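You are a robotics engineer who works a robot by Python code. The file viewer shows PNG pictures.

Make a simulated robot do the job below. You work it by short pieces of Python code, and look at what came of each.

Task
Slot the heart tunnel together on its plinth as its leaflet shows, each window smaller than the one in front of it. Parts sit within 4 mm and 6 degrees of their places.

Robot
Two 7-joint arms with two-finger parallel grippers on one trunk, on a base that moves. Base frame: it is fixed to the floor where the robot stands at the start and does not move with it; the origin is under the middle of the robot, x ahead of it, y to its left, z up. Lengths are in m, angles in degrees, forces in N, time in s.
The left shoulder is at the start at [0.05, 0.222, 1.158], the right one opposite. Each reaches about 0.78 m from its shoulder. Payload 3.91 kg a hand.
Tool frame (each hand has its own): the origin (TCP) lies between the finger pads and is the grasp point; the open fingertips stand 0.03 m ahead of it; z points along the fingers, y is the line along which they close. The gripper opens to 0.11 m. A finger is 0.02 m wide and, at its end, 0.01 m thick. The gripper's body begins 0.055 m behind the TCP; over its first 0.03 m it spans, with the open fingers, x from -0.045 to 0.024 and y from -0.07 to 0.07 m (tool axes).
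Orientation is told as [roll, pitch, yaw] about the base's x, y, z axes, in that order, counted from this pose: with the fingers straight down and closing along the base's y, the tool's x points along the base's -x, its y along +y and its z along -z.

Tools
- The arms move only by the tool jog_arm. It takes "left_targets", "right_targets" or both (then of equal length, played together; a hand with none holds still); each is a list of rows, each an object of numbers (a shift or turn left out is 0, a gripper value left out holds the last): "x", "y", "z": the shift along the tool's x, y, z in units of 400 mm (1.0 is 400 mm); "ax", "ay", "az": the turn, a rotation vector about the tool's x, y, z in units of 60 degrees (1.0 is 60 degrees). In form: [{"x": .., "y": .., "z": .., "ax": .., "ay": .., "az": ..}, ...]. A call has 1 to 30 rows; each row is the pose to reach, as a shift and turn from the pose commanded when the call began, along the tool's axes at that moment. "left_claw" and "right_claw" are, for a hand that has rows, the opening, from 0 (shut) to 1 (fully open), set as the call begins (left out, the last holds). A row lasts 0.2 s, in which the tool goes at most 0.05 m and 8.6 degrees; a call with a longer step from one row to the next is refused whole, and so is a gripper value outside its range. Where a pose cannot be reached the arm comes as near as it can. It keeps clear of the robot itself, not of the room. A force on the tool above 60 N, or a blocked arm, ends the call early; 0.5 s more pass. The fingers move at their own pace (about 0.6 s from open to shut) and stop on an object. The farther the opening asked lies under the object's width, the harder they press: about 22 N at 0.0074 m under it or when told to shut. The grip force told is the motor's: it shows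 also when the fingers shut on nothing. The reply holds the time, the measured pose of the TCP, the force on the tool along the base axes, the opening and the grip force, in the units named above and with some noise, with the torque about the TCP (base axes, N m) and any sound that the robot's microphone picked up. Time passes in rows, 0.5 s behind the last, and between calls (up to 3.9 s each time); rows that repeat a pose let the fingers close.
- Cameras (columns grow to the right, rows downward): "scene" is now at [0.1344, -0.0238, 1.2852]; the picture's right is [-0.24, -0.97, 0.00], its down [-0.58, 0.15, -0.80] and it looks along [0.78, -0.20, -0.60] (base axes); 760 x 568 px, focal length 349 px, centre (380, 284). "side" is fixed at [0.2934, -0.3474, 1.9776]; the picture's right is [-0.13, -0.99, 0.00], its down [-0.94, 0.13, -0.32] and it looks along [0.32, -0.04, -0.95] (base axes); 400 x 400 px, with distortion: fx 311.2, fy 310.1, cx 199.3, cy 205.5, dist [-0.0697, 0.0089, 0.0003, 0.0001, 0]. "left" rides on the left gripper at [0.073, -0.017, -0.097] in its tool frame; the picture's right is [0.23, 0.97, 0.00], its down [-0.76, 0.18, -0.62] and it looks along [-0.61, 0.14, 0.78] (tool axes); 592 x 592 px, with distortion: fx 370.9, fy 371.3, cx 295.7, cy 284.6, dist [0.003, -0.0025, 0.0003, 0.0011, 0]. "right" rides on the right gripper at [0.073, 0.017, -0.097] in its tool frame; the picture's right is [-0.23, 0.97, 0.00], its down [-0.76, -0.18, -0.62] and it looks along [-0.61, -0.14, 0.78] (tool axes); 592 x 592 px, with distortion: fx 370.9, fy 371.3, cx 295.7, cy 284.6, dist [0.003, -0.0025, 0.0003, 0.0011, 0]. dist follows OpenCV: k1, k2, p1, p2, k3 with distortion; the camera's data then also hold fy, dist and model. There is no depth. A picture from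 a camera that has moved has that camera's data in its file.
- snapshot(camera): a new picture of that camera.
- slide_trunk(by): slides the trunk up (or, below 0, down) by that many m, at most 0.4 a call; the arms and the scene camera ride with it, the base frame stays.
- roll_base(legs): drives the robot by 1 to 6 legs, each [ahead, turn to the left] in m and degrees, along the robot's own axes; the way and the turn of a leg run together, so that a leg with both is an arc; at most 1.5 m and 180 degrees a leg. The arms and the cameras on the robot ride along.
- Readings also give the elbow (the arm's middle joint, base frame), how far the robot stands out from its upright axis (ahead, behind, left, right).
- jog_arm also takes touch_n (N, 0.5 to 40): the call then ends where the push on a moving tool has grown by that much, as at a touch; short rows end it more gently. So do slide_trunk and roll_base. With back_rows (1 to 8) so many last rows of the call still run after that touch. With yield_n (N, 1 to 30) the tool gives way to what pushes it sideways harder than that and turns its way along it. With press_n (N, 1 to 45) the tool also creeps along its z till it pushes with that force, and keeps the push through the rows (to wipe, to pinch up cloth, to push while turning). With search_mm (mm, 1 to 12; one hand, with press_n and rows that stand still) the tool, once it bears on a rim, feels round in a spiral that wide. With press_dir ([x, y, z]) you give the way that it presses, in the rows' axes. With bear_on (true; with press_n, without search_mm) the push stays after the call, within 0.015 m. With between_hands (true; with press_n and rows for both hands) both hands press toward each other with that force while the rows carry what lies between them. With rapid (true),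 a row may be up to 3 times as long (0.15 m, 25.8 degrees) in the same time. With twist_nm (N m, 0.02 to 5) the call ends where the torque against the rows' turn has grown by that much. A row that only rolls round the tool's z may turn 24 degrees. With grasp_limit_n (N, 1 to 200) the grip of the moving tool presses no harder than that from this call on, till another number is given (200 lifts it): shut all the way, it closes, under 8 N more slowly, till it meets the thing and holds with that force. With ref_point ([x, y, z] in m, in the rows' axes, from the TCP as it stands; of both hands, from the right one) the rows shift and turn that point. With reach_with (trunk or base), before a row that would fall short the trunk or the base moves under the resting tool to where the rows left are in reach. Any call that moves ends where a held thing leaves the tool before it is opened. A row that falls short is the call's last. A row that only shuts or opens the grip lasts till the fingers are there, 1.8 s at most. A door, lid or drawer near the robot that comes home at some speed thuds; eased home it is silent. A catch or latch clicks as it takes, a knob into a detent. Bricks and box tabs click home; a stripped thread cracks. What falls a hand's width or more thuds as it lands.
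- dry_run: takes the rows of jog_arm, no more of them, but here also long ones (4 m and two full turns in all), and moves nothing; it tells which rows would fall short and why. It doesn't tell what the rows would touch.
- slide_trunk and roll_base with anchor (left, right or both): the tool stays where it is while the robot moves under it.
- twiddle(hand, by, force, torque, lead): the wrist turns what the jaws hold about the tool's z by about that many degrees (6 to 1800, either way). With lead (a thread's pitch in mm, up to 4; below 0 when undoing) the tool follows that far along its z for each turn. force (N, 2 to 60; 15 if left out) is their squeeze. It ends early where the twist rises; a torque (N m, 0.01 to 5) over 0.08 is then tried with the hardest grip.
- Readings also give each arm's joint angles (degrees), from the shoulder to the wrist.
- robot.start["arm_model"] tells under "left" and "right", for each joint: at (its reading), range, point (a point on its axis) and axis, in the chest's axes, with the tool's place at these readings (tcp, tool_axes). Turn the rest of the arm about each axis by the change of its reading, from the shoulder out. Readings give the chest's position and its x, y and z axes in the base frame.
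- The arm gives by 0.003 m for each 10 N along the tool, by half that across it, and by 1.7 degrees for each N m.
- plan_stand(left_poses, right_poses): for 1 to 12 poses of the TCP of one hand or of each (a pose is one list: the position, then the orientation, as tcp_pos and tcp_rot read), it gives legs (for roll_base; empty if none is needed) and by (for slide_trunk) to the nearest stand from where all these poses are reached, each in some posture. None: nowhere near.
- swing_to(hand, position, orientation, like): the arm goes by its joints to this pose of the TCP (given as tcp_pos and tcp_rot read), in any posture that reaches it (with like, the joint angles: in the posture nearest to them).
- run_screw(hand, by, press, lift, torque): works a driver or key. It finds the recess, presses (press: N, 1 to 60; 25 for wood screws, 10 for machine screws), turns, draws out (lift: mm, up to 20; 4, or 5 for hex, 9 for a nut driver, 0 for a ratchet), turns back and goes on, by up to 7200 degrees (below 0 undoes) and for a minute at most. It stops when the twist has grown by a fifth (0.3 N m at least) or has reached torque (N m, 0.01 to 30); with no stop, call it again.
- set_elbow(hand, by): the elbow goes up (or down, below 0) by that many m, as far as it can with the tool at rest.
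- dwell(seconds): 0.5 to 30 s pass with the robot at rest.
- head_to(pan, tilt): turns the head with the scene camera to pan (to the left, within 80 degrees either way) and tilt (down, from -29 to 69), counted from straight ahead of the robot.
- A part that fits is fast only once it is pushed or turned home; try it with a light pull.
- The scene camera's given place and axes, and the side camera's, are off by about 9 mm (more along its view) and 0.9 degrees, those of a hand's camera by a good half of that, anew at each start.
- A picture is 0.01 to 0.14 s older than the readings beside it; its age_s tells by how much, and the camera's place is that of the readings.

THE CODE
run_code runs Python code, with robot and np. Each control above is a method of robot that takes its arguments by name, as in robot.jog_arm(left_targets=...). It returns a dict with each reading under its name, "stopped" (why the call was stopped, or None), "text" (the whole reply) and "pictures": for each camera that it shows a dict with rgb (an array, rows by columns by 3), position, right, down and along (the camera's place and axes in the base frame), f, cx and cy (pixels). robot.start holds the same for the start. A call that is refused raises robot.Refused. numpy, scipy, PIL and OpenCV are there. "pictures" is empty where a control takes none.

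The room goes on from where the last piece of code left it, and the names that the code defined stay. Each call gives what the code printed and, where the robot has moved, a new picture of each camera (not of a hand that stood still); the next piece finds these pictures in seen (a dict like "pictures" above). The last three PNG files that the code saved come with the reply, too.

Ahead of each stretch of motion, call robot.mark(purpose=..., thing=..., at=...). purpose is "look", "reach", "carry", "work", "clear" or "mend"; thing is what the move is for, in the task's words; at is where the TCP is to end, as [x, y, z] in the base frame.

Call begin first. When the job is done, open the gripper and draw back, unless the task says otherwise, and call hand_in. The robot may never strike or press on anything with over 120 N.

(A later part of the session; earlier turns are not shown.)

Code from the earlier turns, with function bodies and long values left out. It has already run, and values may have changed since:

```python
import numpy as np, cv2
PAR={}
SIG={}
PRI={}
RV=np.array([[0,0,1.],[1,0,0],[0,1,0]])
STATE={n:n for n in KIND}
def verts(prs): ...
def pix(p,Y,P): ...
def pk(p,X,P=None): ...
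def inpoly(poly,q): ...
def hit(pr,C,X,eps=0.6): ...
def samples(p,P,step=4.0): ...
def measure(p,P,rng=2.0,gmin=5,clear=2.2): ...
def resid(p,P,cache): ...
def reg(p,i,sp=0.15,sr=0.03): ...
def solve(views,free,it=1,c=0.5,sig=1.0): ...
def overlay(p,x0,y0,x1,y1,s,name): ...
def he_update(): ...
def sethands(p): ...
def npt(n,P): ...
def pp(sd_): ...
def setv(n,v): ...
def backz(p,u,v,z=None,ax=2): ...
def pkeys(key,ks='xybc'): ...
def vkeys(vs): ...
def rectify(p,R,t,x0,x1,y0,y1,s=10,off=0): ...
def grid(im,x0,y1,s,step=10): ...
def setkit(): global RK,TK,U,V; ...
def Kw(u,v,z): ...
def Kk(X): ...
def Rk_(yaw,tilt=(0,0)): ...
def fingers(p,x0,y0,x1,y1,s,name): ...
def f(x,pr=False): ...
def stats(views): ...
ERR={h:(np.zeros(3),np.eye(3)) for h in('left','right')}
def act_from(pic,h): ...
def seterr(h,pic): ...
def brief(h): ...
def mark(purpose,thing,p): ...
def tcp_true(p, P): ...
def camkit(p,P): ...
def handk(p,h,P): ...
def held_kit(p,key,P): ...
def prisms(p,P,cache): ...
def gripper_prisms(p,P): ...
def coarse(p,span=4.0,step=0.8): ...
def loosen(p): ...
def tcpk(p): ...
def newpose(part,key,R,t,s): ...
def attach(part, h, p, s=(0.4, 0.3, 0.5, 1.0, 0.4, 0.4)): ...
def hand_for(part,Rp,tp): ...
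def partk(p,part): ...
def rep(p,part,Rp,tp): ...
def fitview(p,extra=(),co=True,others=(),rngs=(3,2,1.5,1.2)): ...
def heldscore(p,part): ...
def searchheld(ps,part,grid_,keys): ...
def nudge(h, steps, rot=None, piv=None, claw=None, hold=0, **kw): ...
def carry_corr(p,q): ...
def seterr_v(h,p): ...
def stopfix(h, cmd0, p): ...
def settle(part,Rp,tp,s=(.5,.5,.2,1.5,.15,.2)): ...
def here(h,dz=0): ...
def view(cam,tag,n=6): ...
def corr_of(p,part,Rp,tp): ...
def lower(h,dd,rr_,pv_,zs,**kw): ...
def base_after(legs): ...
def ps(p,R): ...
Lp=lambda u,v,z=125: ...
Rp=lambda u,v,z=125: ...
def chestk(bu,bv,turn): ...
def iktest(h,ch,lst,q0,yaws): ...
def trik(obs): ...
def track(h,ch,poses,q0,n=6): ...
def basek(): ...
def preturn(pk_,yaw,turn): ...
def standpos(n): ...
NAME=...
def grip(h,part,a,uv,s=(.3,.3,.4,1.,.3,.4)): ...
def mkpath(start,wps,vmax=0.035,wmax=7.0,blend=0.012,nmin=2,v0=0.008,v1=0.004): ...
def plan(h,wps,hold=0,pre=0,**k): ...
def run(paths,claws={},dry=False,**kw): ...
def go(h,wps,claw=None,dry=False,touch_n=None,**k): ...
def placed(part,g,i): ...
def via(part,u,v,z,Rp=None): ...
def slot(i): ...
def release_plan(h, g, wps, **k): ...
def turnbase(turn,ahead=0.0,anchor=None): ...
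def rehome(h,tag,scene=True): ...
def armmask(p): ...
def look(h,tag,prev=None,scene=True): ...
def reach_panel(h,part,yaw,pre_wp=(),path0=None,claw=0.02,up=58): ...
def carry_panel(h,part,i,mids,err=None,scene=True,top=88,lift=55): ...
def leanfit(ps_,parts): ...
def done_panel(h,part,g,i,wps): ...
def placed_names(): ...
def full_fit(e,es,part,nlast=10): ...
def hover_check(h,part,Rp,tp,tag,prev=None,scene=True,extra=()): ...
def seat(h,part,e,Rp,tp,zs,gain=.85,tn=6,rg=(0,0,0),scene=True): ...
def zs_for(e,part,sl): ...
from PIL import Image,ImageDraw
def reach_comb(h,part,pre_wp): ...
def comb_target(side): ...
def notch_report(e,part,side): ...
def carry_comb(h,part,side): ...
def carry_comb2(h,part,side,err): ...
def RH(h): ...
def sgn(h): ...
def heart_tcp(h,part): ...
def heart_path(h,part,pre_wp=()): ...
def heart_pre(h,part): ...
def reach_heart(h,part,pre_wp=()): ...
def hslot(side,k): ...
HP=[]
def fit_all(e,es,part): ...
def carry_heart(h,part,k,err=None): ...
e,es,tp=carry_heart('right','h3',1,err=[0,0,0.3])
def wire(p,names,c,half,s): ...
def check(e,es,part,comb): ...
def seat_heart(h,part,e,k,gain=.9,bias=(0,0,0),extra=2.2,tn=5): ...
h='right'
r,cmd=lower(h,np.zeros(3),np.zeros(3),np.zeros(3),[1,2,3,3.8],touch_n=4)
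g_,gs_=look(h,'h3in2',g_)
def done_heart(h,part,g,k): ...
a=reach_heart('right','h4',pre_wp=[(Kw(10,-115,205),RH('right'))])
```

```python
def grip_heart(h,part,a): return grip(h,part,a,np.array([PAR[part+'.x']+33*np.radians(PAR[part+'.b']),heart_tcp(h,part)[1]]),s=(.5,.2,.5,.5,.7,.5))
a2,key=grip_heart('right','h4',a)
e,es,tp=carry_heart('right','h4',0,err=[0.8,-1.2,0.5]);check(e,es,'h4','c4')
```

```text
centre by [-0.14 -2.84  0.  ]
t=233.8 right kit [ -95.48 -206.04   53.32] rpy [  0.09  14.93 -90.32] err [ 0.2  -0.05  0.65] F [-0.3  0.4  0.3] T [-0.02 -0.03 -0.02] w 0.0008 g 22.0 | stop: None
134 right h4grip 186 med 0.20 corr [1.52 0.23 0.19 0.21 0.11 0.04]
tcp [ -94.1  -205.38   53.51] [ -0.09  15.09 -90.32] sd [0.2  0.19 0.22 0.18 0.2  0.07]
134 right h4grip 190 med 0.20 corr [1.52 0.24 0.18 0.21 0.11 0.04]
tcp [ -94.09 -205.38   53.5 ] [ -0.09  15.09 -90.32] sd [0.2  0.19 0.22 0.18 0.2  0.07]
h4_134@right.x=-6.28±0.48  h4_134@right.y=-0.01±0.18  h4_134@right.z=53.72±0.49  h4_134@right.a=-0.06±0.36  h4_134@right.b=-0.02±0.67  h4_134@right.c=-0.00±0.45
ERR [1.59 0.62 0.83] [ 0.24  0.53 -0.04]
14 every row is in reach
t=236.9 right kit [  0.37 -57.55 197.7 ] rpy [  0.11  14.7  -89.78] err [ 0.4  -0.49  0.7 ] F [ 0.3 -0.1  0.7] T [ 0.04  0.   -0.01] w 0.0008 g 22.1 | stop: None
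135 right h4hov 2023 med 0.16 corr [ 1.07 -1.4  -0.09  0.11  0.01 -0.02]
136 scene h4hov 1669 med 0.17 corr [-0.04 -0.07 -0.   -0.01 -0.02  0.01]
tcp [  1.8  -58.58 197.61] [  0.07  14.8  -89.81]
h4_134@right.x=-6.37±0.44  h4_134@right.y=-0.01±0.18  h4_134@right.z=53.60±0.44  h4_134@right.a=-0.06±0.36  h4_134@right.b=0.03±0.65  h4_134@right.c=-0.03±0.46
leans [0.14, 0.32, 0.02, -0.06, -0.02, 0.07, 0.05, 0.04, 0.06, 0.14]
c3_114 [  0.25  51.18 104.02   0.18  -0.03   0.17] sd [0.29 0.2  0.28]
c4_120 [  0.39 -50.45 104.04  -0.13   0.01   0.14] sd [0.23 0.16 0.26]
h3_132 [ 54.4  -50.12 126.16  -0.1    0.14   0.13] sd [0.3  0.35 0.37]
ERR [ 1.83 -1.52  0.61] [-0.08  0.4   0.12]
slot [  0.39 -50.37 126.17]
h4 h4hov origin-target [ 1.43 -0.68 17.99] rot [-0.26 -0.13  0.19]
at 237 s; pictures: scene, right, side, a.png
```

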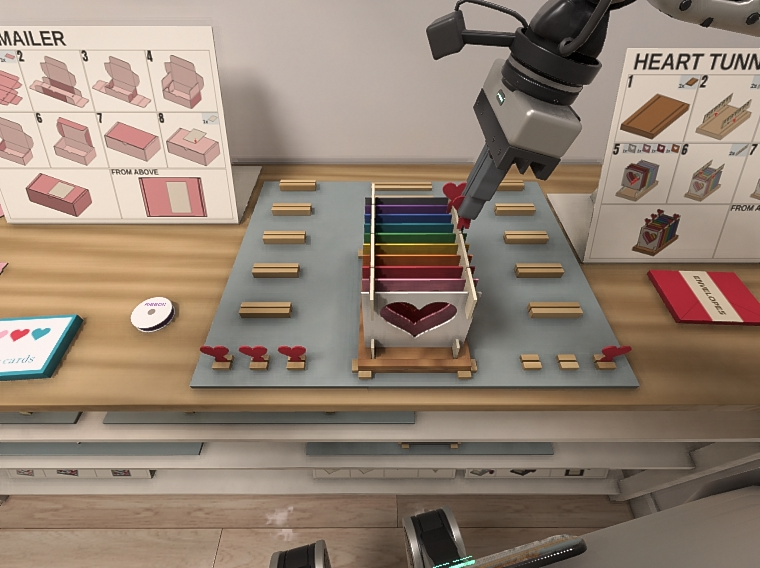

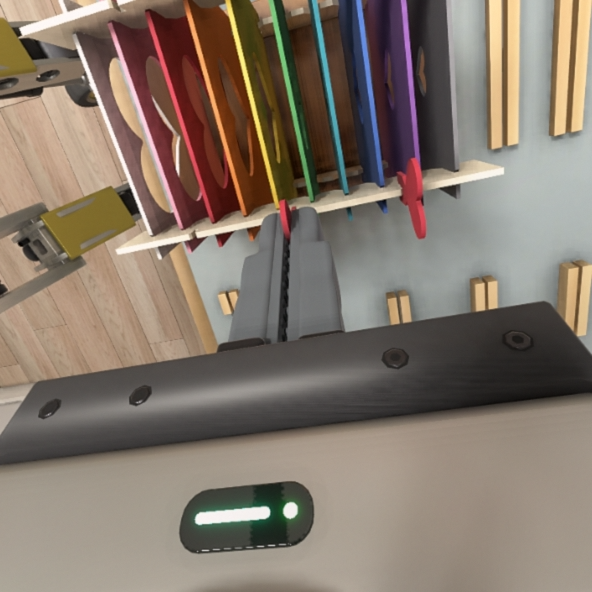

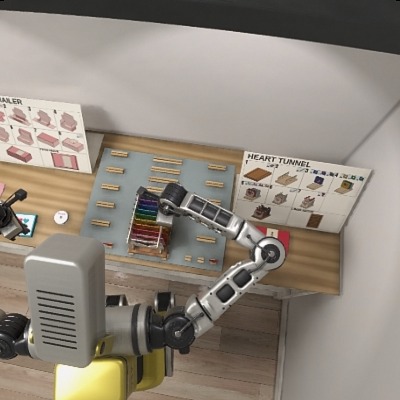

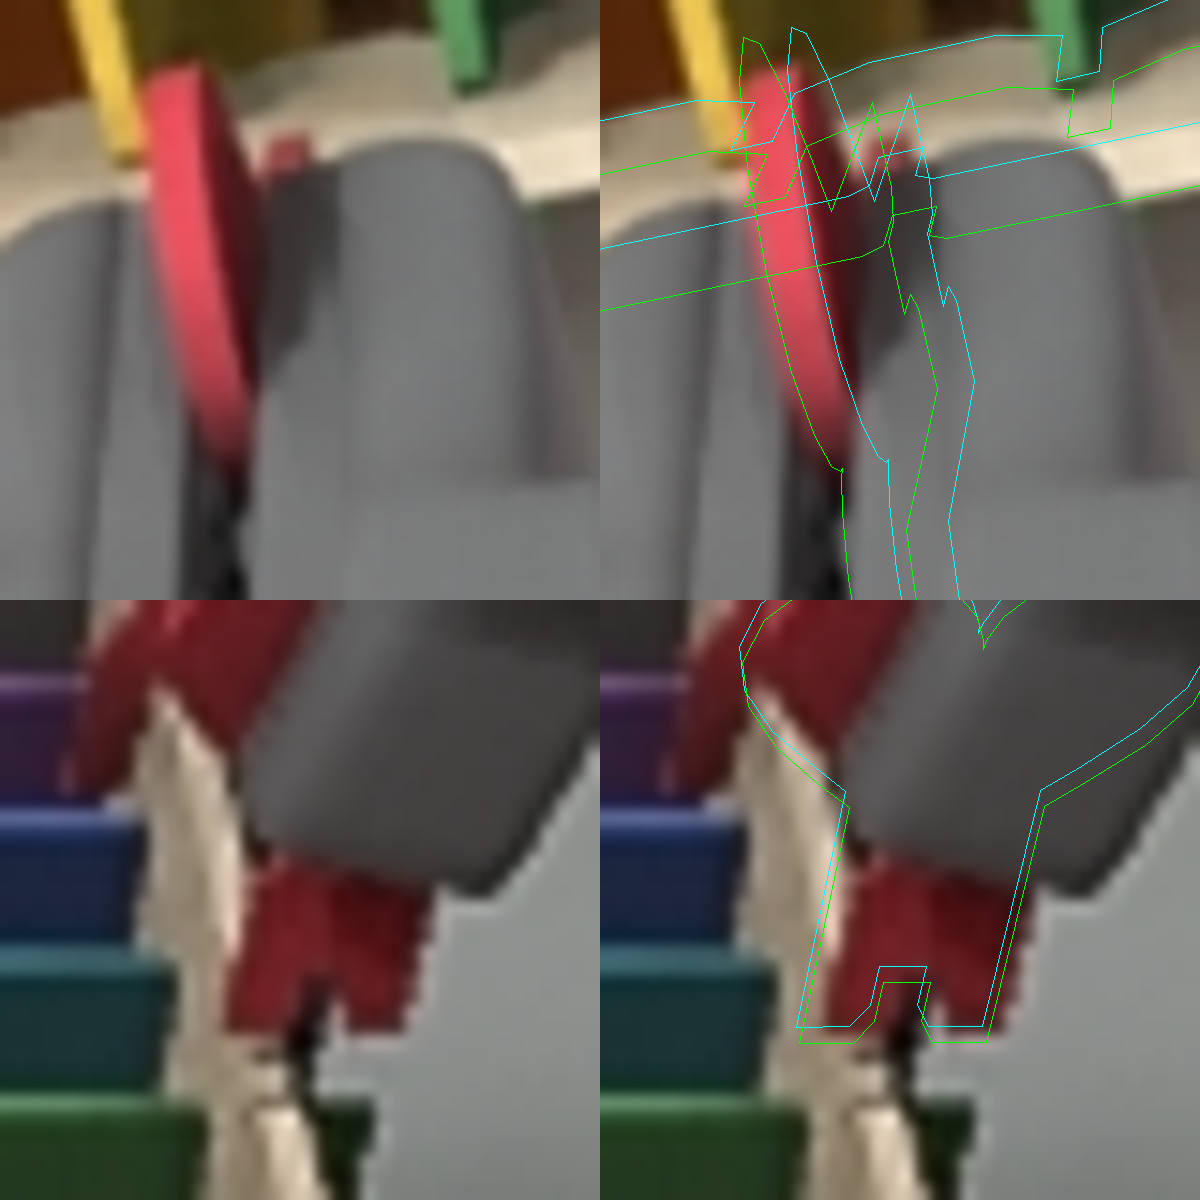

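```python
def refit_heart(e,es,part,k,h):
    key=STATE[part];x0,z0=PAR[key+'.x'],PAR[key+'.z']
    G=[(x0+dx,z0+dz) for dx in np.arange(-2.6,2.7,.2) for dz in np.arange(-2,2.1,.2)]
    o=searchheld([e,es],part,G,'xz');print('from',round(x0,2),round(z0,2),'best',o[:4].round(2).tolist())
    PAR[key+'.x']=PRI[key+'.x']=float(o[0,1]);PAR[key+'.z']=PRI[key+'.z']=float(o[0,2])
    fit_all(e,es,part);tp=hslot(sgn(h),k);rep(e,part,RV,tp);check(e,es,part,'c4' if h=='right' else 'c3')
refit_heart(e,es,'h4',0,'right')
```

```text
from -6.37 53.6 best [[1030.04, -7.97, 53.8], [1020.6, -7.77, 54.0], [1013.15, -8.17, 53.6], [1011.35, -8.17, 53.8]]
135 right h4hov 2023 med 0.16 corr [ 1.07 -1.4  -0.09  0.11  0.01 -0.02]
136 scene h4hov 1671 med 0.17 corr [-0.05 -0.08 -0.   -0.01 -0.02  0.01]
tcp [  1.8  -58.58 197.6 ] [  0.07  14.8  -89.81]
h4_134@right.x=-7.97±0.38  h4_134@right.y=-0.03±0.18  h4_134@right.z=53.66±0.46  h4_134@right.a=-0.14±0.36  h4_134@right.b=0.10±0.64  h4_134@right.c=-0.10±0.44
leans [0.14, 0.32, 0.02, -0.06, -0.02, 0.07, 0.05, 0.04, 0.06, 0.14]
c3_114 [  0.25  51.17 104.02   0.18  -0.03   0.17] sd [0.29 0.2  0.28]
c4_120 [  0.39 -50.46 104.04  -0.13   0.01   0.14] sd [0.23 0.16 0.26]
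h3_132 [ 54.4  -50.12 126.16  -0.1    0.14   0.13] sd [0.3  0.35 0.37]
h4 h4hov origin-target [ 1.42 -2.2  17.53] rot [-0.19 -0.23  0.23]
at 237 s; pictures: a.png
```

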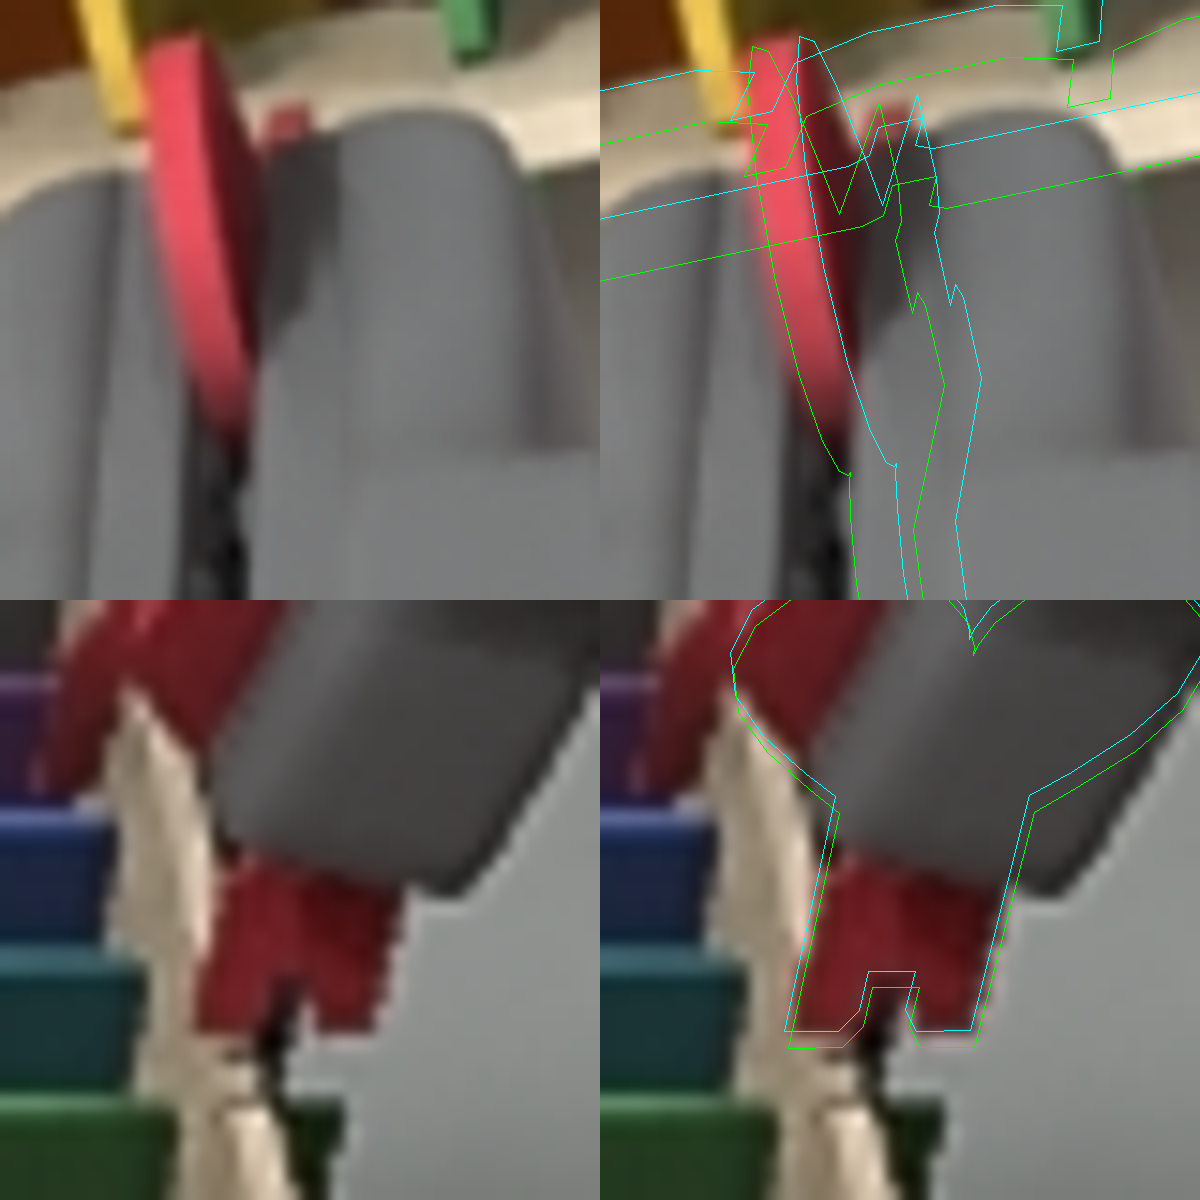

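```python
g_,gs_=seat_heart('right','h4',e,0,gain=np.array([.95,.8,1]),extra=2.6,tn=4)
```

```text
t=239.2 right kit [ -0.14 -55.41 184.89] rpy [  0.12  14.7  -89.77] err [ 1.83 -1.52  0.61] F [0.2 0.4 0.4] T [ 0.03  0.03 -0.03] w 0.0008 g 22.6 | stop: stopped in row 9 (right hand): the force on the tool changed by as much as was asked; the commanded pose now lies on the row's line, as far along as the tool got
    ["stopped in row 9 (right hand): the force on the tool changed by as much as was asked; the commanded pose now lies on the row's line, as far along as the tool got"]
137 right h4in 1971 med 0.15 corr [ 0.8  -0.5  -0.56  0.16  0.02 -0.04]
138 scene h4in 1634 med 0.18 corr [ 0.03 -0.06  0.07 -0.01 -0.02  0.01]
tcp [  0.76 -55.66 184.34] [  0.05  14.85 -89.83]
h4_134@right.x=-7.95±0.43  h4_134@right.y=-0.03±0.18  h4_134@right.z=53.73±0.46  h4_134@right.a=-0.13±0.36  h4_134@right.b=0.04±0.64  h4_134@right.c=-0.07±0.45
leans [0.1, 0.2, -0.01, -0.06, -0.06, 0.04, 0.02, -0.0, 0.05, 0.1]
c3_114 [  0.24  51.21 104.03   0.11  -0.02   0.15] sd [0.29 0.19 0.28]
c4_120 [  0.27 -50.97 104.01  -1.22   0.01   0.13] sd [0.22 0.16 0.25]
h3_132 [ 54.21 -50.1  126.15  -0.4    0.28   0.25] sd [0.28 0.35 0.38]
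h4 h4in origin-target [0.49 0.64 4.24] rot [-0.21 -0.2   0.19]
at 239 s; pictures: scene, right, side, a.png
```

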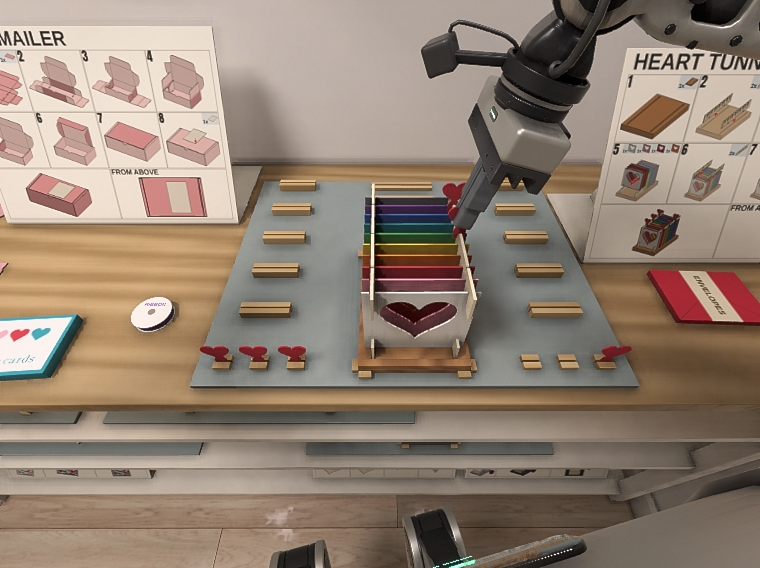

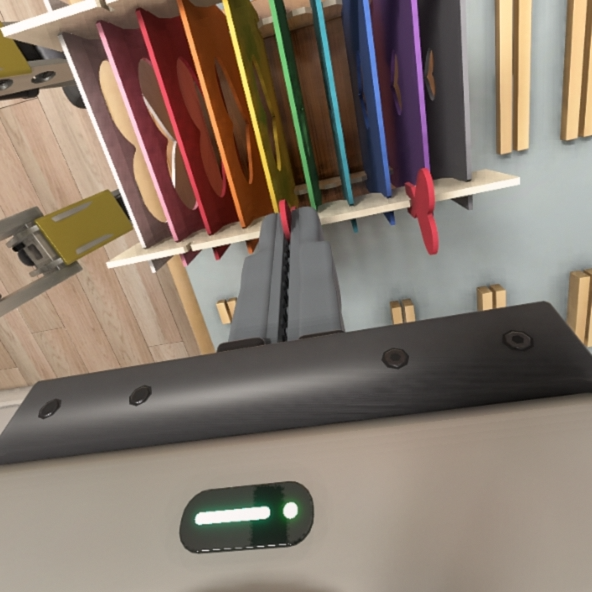

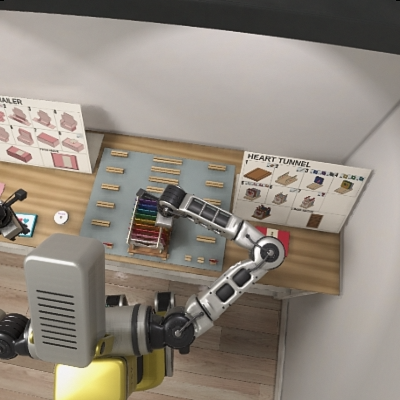

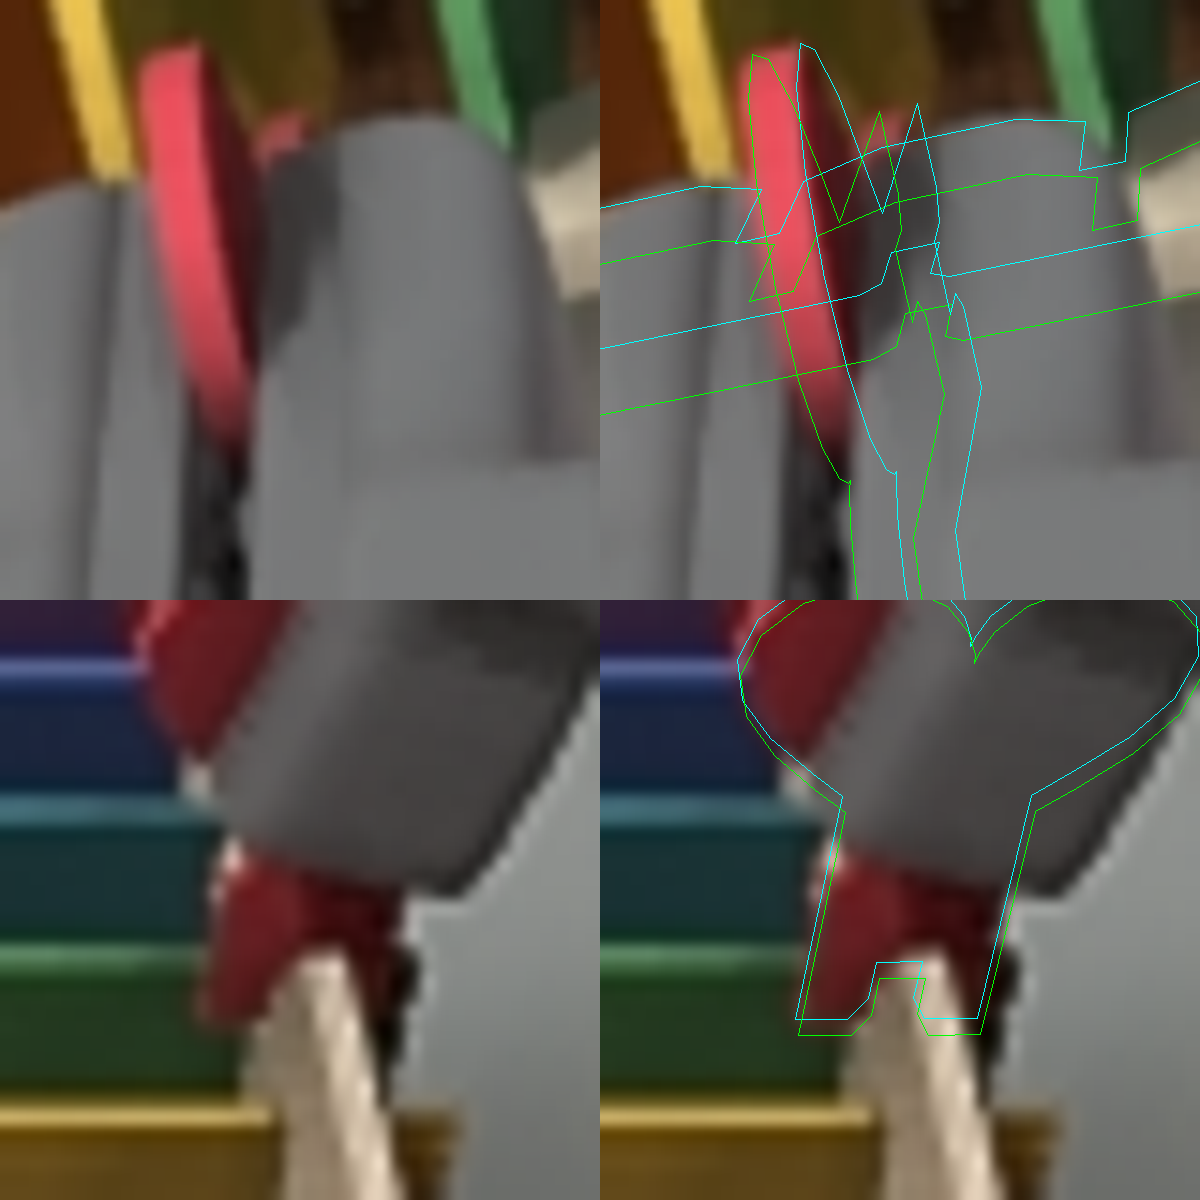

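```python
h='right';mark('carry',NAME['h4'],via('h4',*hslot(-1,0))[0])
r,cmd=lower(h,np.array([-.3,-1.1,0]),np.zeros(3),np.zeros(3),[0,1,2.5,4,5.3,6.5],touch_n=5)
g_,gs_=look(h,'h4in2',g_);fit_all(g_,gs_,'h4');rep(g_,'h4',RV,hslot(-1,0))
if r['stopped']: stopfix(h,cmd,g_)
check(g_,gs_,'h4','c4')
```

```text
t=240.9 right kit [ -1.78 -55.66 179.29] rpy [  0.26  14.78 -89.66] err [-0.09  0.73  1.75] F [0.  0.5 2.7] T [ 0.02  0.01 -0.02] w 0.0008 g 22.2 | stop: None
139 right h4in2 1919 med 0.14 corr [ 1.22 -1.55 -0.83  0.2   0.14 -0.14]
140 scene h4in2 1611 med 0.20 corr [-0.08 -0.22  0.12  0.01 -0.02  0.  ]
tcp [ -0.17 -56.79 178.46] [  0.07  14.93 -89.85]
h4_134@right.x=-7.95±0.44  h4_134@right.y=-0.03±0.18  h4_134@right.z=53.74±0.48  h4_134@right.a=-0.13±0.36  h4_134@right.b=0.02±0.64  h4_134@right.c=-0.08±0.45
leans [-0.18, -0.07, -0.34, -0.4, -0.42, -0.26, -0.25, -0.29, -0.22, -0.18]
c3_114 [ -0.27  51.19 104.04   0.19  -0.02   0.15] sd [0.33 0.21 0.28]
c4_120 [ -0.35 -50.71 103.98  -0.3    0.     0.09] sd [0.21 0.16 0.24]
h3_132 [ 53.61 -49.59 126.05  -1.82   0.29   0.43] sd [0.35 0.35 0.37]
h4 h4in2 origin-target [ 0.18 -0.11 -1.63] rot [-0.15 -0.21  0.17]
at 241 s; pictures: scene, right, side, a.png
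```

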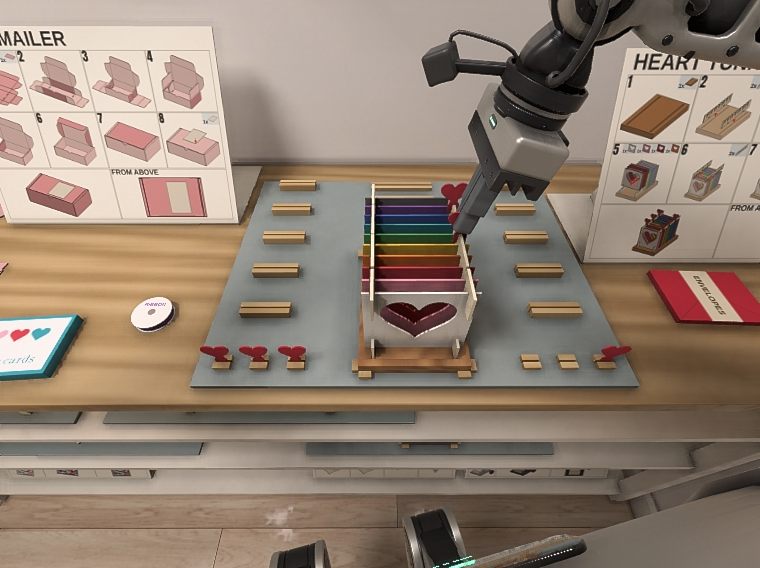

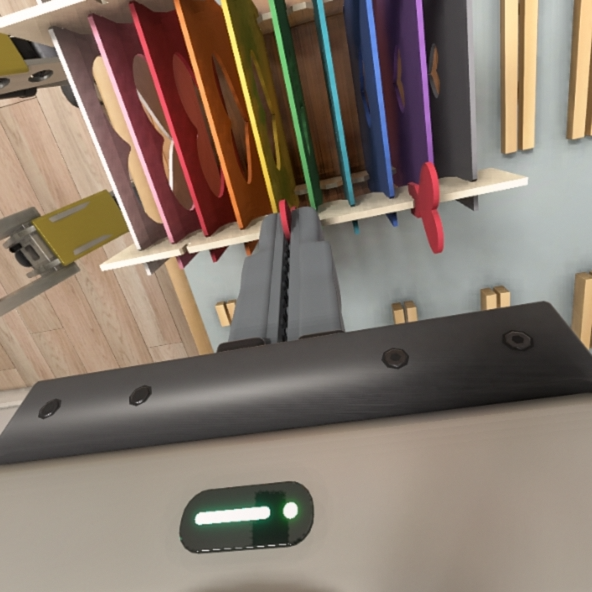

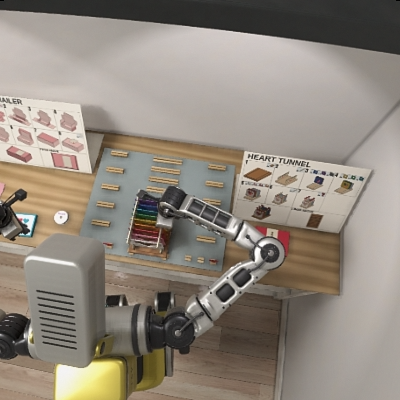

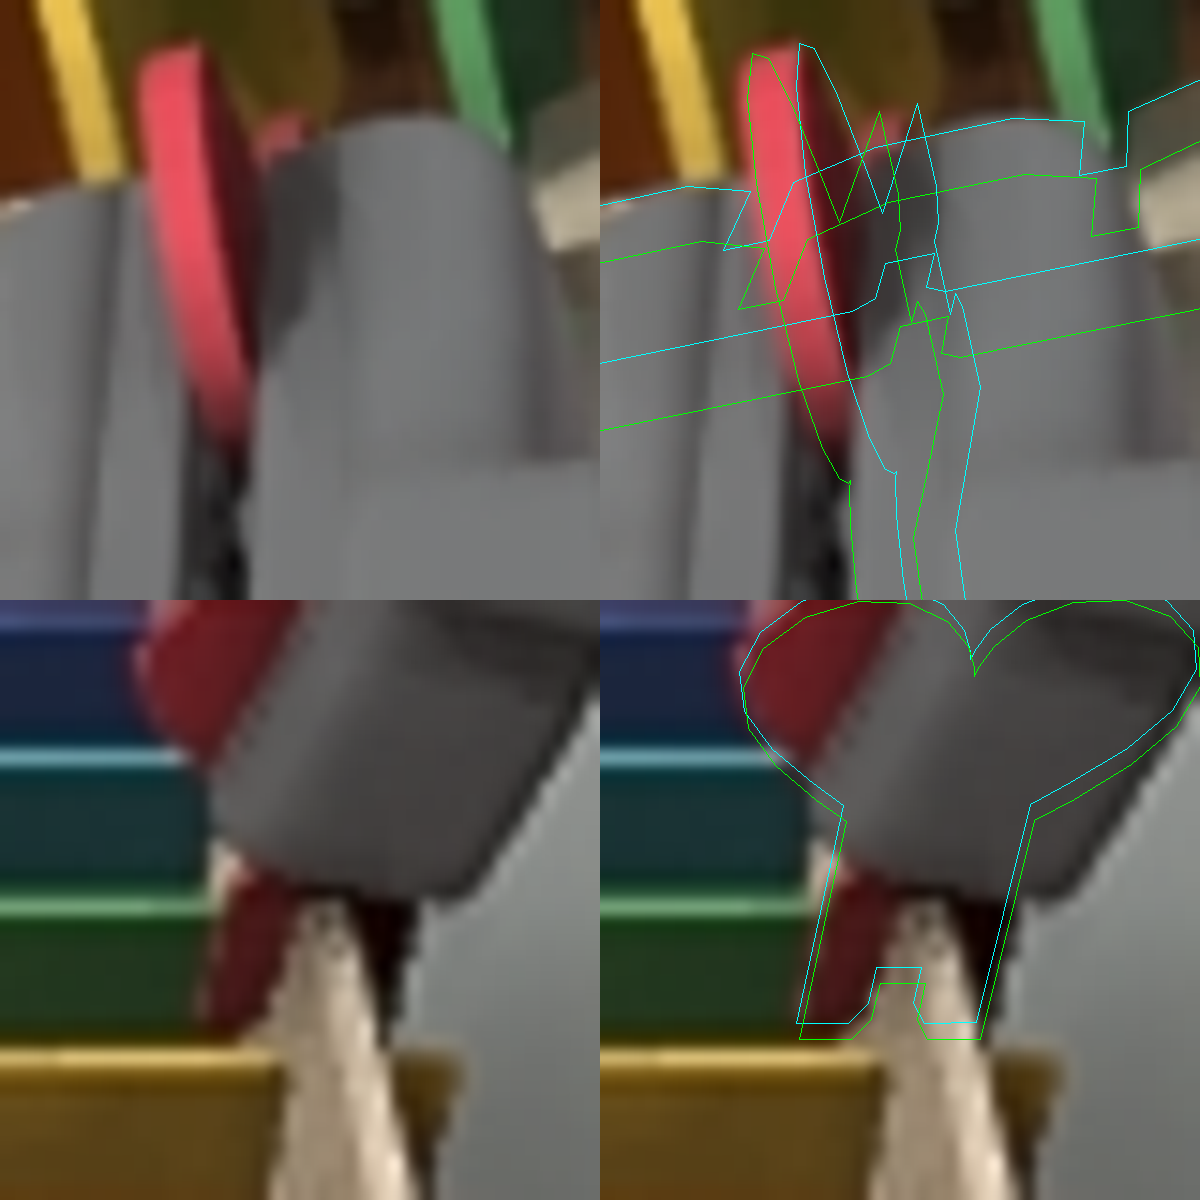

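```python
print(type(SIG),{k:v for k,v in SIG.items() if k.startswith(HP[0])})
def loosen_heart(key):
    SIG[key+'.a']=5.0;SIG[key+'.y']=1.0;SIG[key+'.b']=3.0;SIG[key+'.c']=3.0
loosen_heart(HP[0])
def heart_search(ps_,part):
    key=STATE[part];y0=PRI[key+'.y']
    G=[(a_,y0+dy+np.radians(a_)*6) for a_ in np.arange(-9,9.1,.5) for dy in np.arange(-1,1.1,.25)]
    o=searchheld(ps_,part,G,'ay');print(part,o[:4].round(2).tolist());PAR[key+'.a']=float(o[0,1]);PAR[key+'.y']=float(o[0,2])
g2,gs2=look('right','h4in3',g_);fit_all(g2,gs2,'h4')
heart_search([g2,gs2],'h3');fit_all(g2,gs2,'h4')
def checkp(e,es,part,fn='a.png',he=50,hs=20):
    R_,t_=partk(e,part);c=(t_+R_@[0,24,0])[None]
    A=wire(e,[part],pk(e,c)[0],he,600//(2*he));B=wire(es,[part],pk(es,c)[0],hs,600//(2*hs))
    Image.fromarray(np.vstack([A,B])).save(fn)
checkp(g2,gs2,'h3')
```

```text
<class 'dict'> {'h3_132.x': 1.0, 'h3_132.y': 0.5, 'h3_132.z': 0.4, 'h3_132.a': 1.0, 'h3_132.b': 2.0, 'h3_132.c': 1.5}
141 right h4in3 1924 med 0.15 corr [ 1.25 -1.41 -0.83  0.16  0.14 -0.13]
142 scene h4in3 1612 med 0.20 corr [-0.06 -0.15  0.1   0.   -0.02  0.  ]
tcp [ -0.18 -56.65 178.45] [  0.07  14.89 -89.84]
h4_134@right.x=-7.95±0.44  h4_134@right.y=-0.03±0.18  h4_134@right.z=53.75±0.48  h4_134@right.a=-0.14±0.36  h4_134@right.b=0.01±0.64  h4_134@right.c=-0.07±0.45
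leans [-0.19, -0.08, -0.35, -0.41, -0.43, -0.26, -0.25, -0.28, -0.22, -0.17]
c3_114 [ -0.24  51.24 104.05   0.18  -0.02   0.14] sd [0.34 0.21 0.28]
c4_120 [ -0.35 -50.63 103.99  -0.36   0.     0.1 ] sd [0.22 0.16 0.24]
h3_132 [ 53.71 -50.53 126.16  -3.8    0.1    0.25] sd [0.3  0.46 0.37]
h3 [[2440.21, -3.5, -50.27], [2432.12, -4.5, -50.63], [2430.53, -4.0, -50.33], [2430.4, -3.0, -50.22]]
141 right h4in3 1925 med 0.15 corr [ 1.25 -1.41 -0.83  0.16  0.14 -0.13]
142 scene h4in3 1612 med 0.20 corr [-0.06 -0.15  0.1   0.   -0.02  0.  ]
tcp [ -0.18 -56.65 178.45] [  0.07  14.89 -89.84]
h4_134@right.x=-7.95±0.44  h4_134@right.y=-0.03±0.18  h4_134@right.z=53.75±0.48  h4_134@right.a=-0.14±0.36  h4_134@right.b=0.01±0.64  h4_134@right.c=-0.07±0.45
leans [-0.18, -0.08, -0.35, -0.41, -0.43, -0.26, -0.25, -0.28, -0.22, -0.17]
c3_114 [ -0.24  51.24 104.05   0.18  -0.02   0.14] sd [0.34 0.21 0.28]
c4_120 [ -0.35 -50.63 103.99  -0.36   0.     0.1 ] sd [0.22 0.16 0.24]
h3_132 [ 53.71 -50.53 126.16  -3.8    0.1    0.25] sd [0.3  0.46 0.37]
at 241 s; pictures: a.png
```

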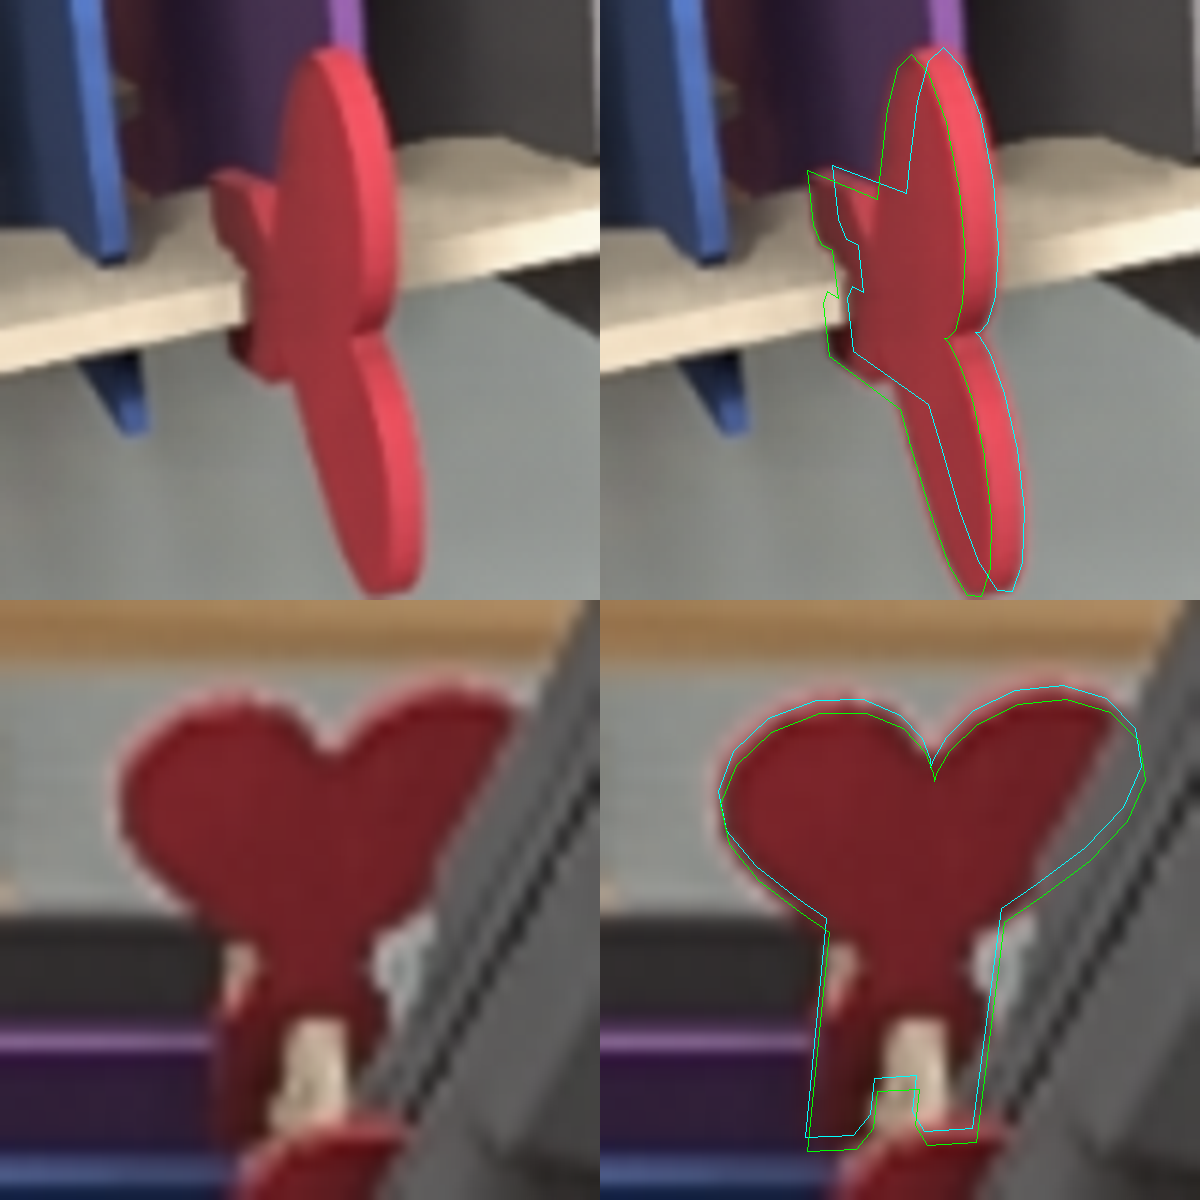

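```python
def done_heart(h,part,g,k):
    key=settle(part,RV,hslot(sgn(h),k),(1.,1.,.4,5.,3.,3.));HP.append(key)
    path=release_plan(h,g,[30]);mark('clear',NAME[part],path[-1][0]);run({h:path},{h:0.016})
done_heart('right','h4',g2,0)
ERR['right']=(RK@np.array([1.4,0.7,0.6])/1000,ERR['right'][1]);PAR['h5.x']=PRI['h5.x']=-94.2;PAR['h5.y']=-244.4
a=reach_heart('right','h5',pre_wp=[(Kw(-25,-120,203),RH('right'))])
overlay(a,180,60,420,300,4,'a.png')
```

```text
t=242.8 right kit [ -0.63 -57.47 207.92] rpy [  0.15  14.78 -89.84] err [ 1.07 -1.08 -0.03] F [-0.5 -0.5 -0.2] T [-0.02  0.03  0.02] w 0.016 g 0.0 | stop: None
t=245.8 right kit [ -96.78 -253.9    53.99] rpy [  0.34  15.26 -89.76] err [-1.28 -1.04  1.61] F [ 0.9 -0.1  0.3] T [-0.02  0.03  0.03] w 0.016 g 0.1 | stop: None
143 right h5pre 257 med 0.21 corr [ 2.21  0.22 -0.75  0.27  0.07  0.03]
144 scene h5pre 1718 med 0.18 corr [-0.36  0.   -0.3  -0.03 -0.06  0.01]
tcp [ -94.73 -253.05   53.24] [  0.19  15.5  -89.77] sd [0.18 0.17 0.23 0.15 0.19 0.07]
h5.x=-94.16±0.39  h5.y=-244.12±0.48  h5.b=-0.11±0.58  h5.c=-0.00±0.34
ERR [ 0.77 -0.19  0.86] [0.42 0.22 0.3 ]
want [ -94.06 -251.88   52.98] elbow [-320. -471.  303.] [86.1, 106.0, -102.8, 133.2, -88.3, 67.4, -53.0]
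at 246 s; pictures: scene, right, side, a.png
```

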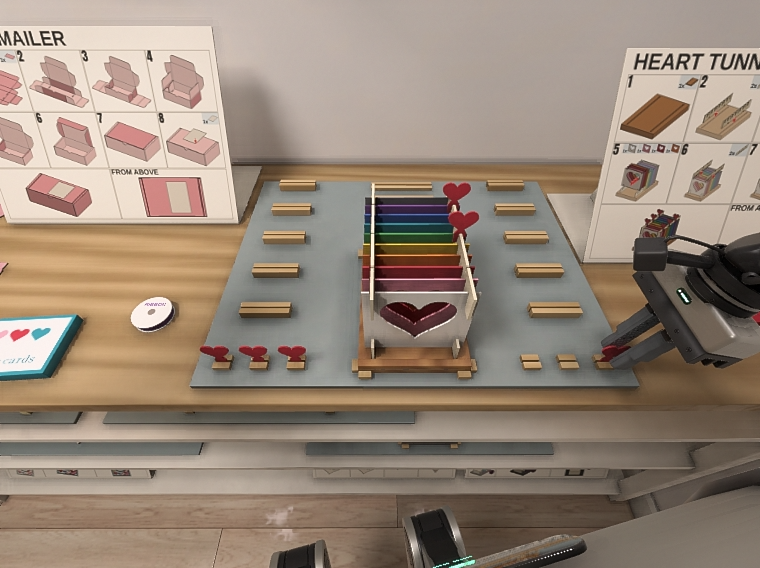

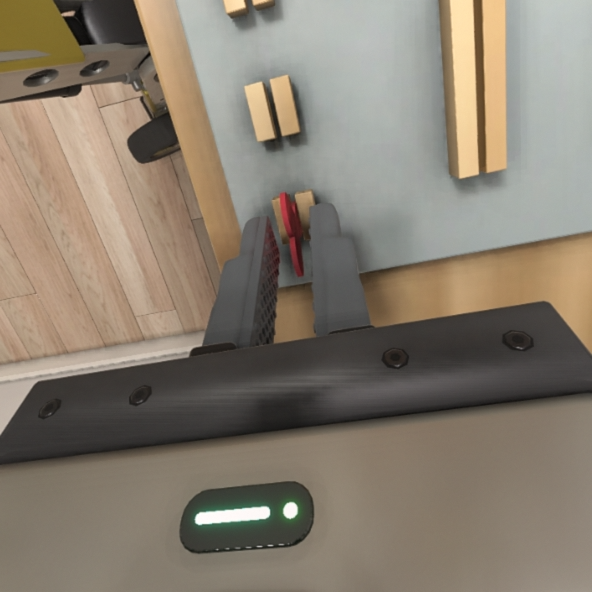

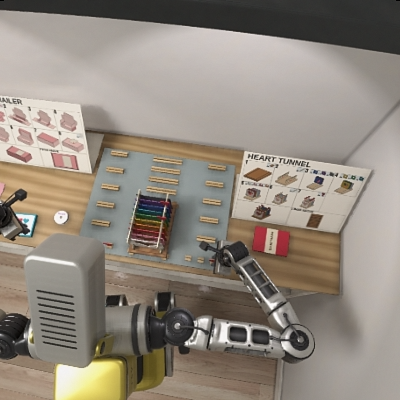

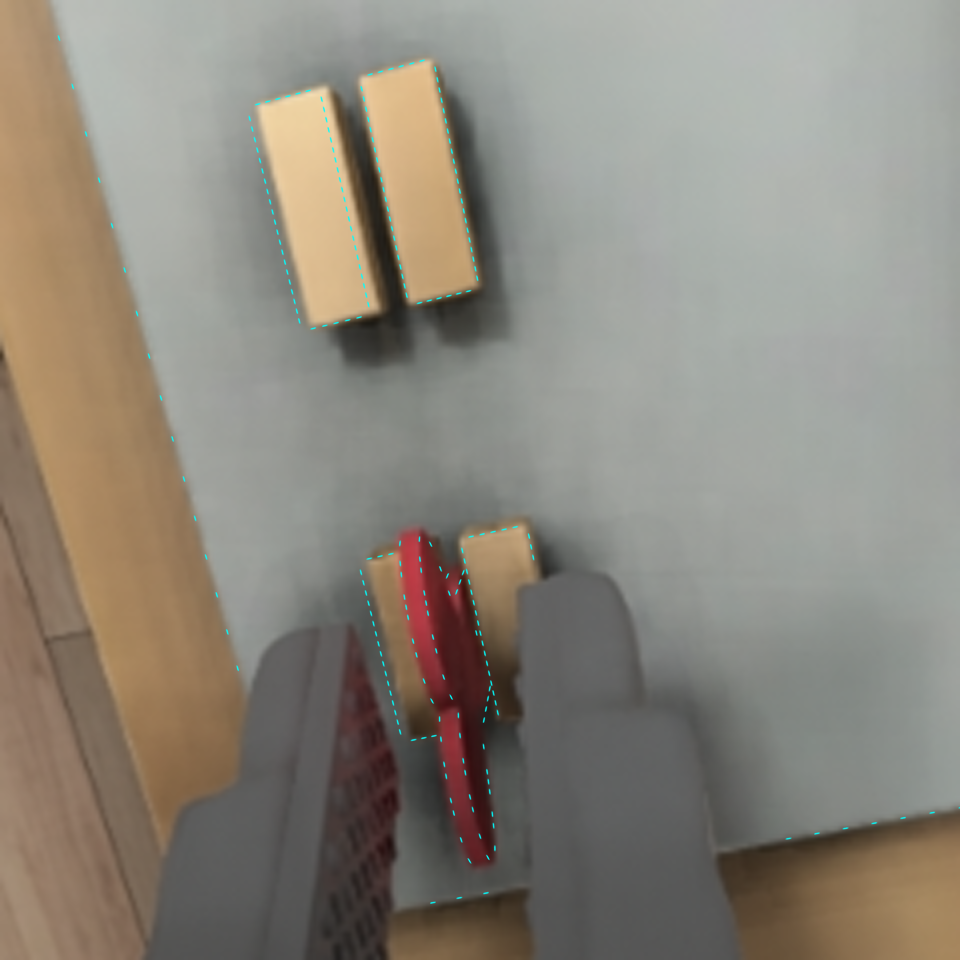

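```python
def grip_heart(h,part,a): return grip(h,part,a,np.array([PAR[part+'.x']+33*np.radians(PAR[part+'.b']),tcpk(a)[1][1]]),s=(.5,.2,.5,.5,.7,.5))
a2,key=grip_heart('right','h5',a)
e,es,tp=carry_heart('right','h5',-1,err=[1.9,-0.9,0.5]);refit_heart(e,es,'h5',-1,'right')
```

```text
centre by [0.51 0.   0.  ]
t=246.8 right kit [ -95.34 -253.32   53.99] rpy [  0.29  15.28 -89.72] err [-0.34 -0.46  1.61] F [ 0.  -0.5  0.9] T [0.01 0.   0.01] w 0.0007 g 21.6 | stop: None
145 right h5grip 217 med 0.21 corr [1.36 0.05 0.12 0.22 0.05 0.  ]
tcp [ -94.05 -252.88   54.1 ] [  0.17  15.48 -89.74] sd [0.19 0.18 0.22 0.15 0.19 0.07]
145 right h5grip 228 med 0.22 corr [1.37 0.05 0.1  0.21 0.05 0.  ]
tcp [ -94.04 -252.88   54.09] [  0.17  15.47 -89.75] sd [0.19 0.18 0.22 0.15 0.19 0.07]
h5_145@right.x=-5.93±0.44  h5_145@right.y=-0.08±0.18  h5_145@right.z=54.43±0.49  h5_145@right.a=-0.25±0.36  h5_145@right.b=-0.04±0.64  h5_145@right.c=-0.20±0.44
ERR [ 0.95 -0.02  1.71] [0.39 0.24 0.33]
15 every row is in reach
t=250.1 right kit [-55.78 -58.43 198.17] rpy [ -0.19  15.1  -90.48] err [0.16 0.02 0.64] F [0.4 0.4 0.4] T [-0.01  0.02 -0.02] w 0.0007 g 21.6 | stop: None
146 right h5hov 1576 med 0.16 corr [ 0.84 -0.81 -0.09  0.09 -0.06 -0.  ]
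147 scene h5hov 1590 med 0.23 corr [-0.03 -0.23  0.02 -0.01 -0.03  0.02]
tcp [-54.75 -58.96 198.08] [ -0.16  15.2  -90.47]
h5_145@right.x=-5.88±0.38  h5_145@right.y=-0.06±0.17  h5_145@right.z=54.38±0.44  h5_145@right.a=-0.23±0.36  h5_145@right.b=0.06±0.64  h5_145@right.c=-0.17±0.45
leans [0.2, 0.24, 0.1, -0.19, -0.13, -0.14, 0.01, 0.02, 0.12, 0.18]
c3_114 [  0.24  51.07 104.1   -0.31  -0.     0.1 ] sd [0.33 0.25 0.29]
c4_120 [  0.25 -50.61 104.1    0.04   0.01   0.09] sd [0.28 0.17 0.28]
h3_132 [ 54.07 -50.24 126.2    0.38   0.56   0.15] sd [0.39 0.38 0.37]
h4_143 [ -0.03 -50.41 126.11  -0.05   0.23   0.38] sd [0.33 0.53 0.38]
ERR [ 1.19 -0.51  0.55] [0.07 0.1  0.03]
slot [-53.77 -50.73 126.23]
h5 h5hov origin-target [-1.11  0.35 17.84] rot [-0.22 -0.12 -0.33]
from -5.88 54.38 best [[1111.03, -5.88, 53.38], [1107.85, -5.68, 53.38], [1102.49, -5.88, 53.78], [1096.3, -5.68, 52.78]]
146 right h5hov 1574 med 0.16 corr [ 0.85 -0.82 -0.08  0.09 -0.06 -0.  ]
147 scene h5hov 1590 med 0.23 corr [-0.02 -0.25  0.03 -0.01 -0.03  0.02]
tcp [-54.73 -58.97 198.09] [ -0.16  15.2  -90.47]
h5_145@right.x=-5.68±0.39  h5_145@right.y=-0.05±0.17  h5_145@right.z=53.43±0.42  h5_145@right.a=-0.14±0.35  h5_145@right.b=-0.11±0.62  h5_145@right.c=-0.12±0.45
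leans [0.21, 0.25, 0.11, -0.18, -0.12, -0.14, 0.02, 0.02, 0.12, 0.18]
c3_114 [  0.23  51.08 104.1   -0.29  -0.     0.1 ] sd [0.33 0.25 0.29]
c4_120 [  0.26 -50.62 104.1    0.04   0.01   0.1 ] sd [0.28 0.17 0.28]
h3_132 [ 54.07 -50.15 126.19   0.5    0.58   0.24] sd [0.39 0.37 0.36]
h4_143 [ -0.03 -50.41 126.11  -0.03   0.24   0.39] sd [0.33 0.53 0.38]
h5 h5hov origin-target [-1.09  0.29 18.8 ] rot [-0.39 -0.01 -0.35]
at 250 s; pictures: scene, right, side, a.png
```

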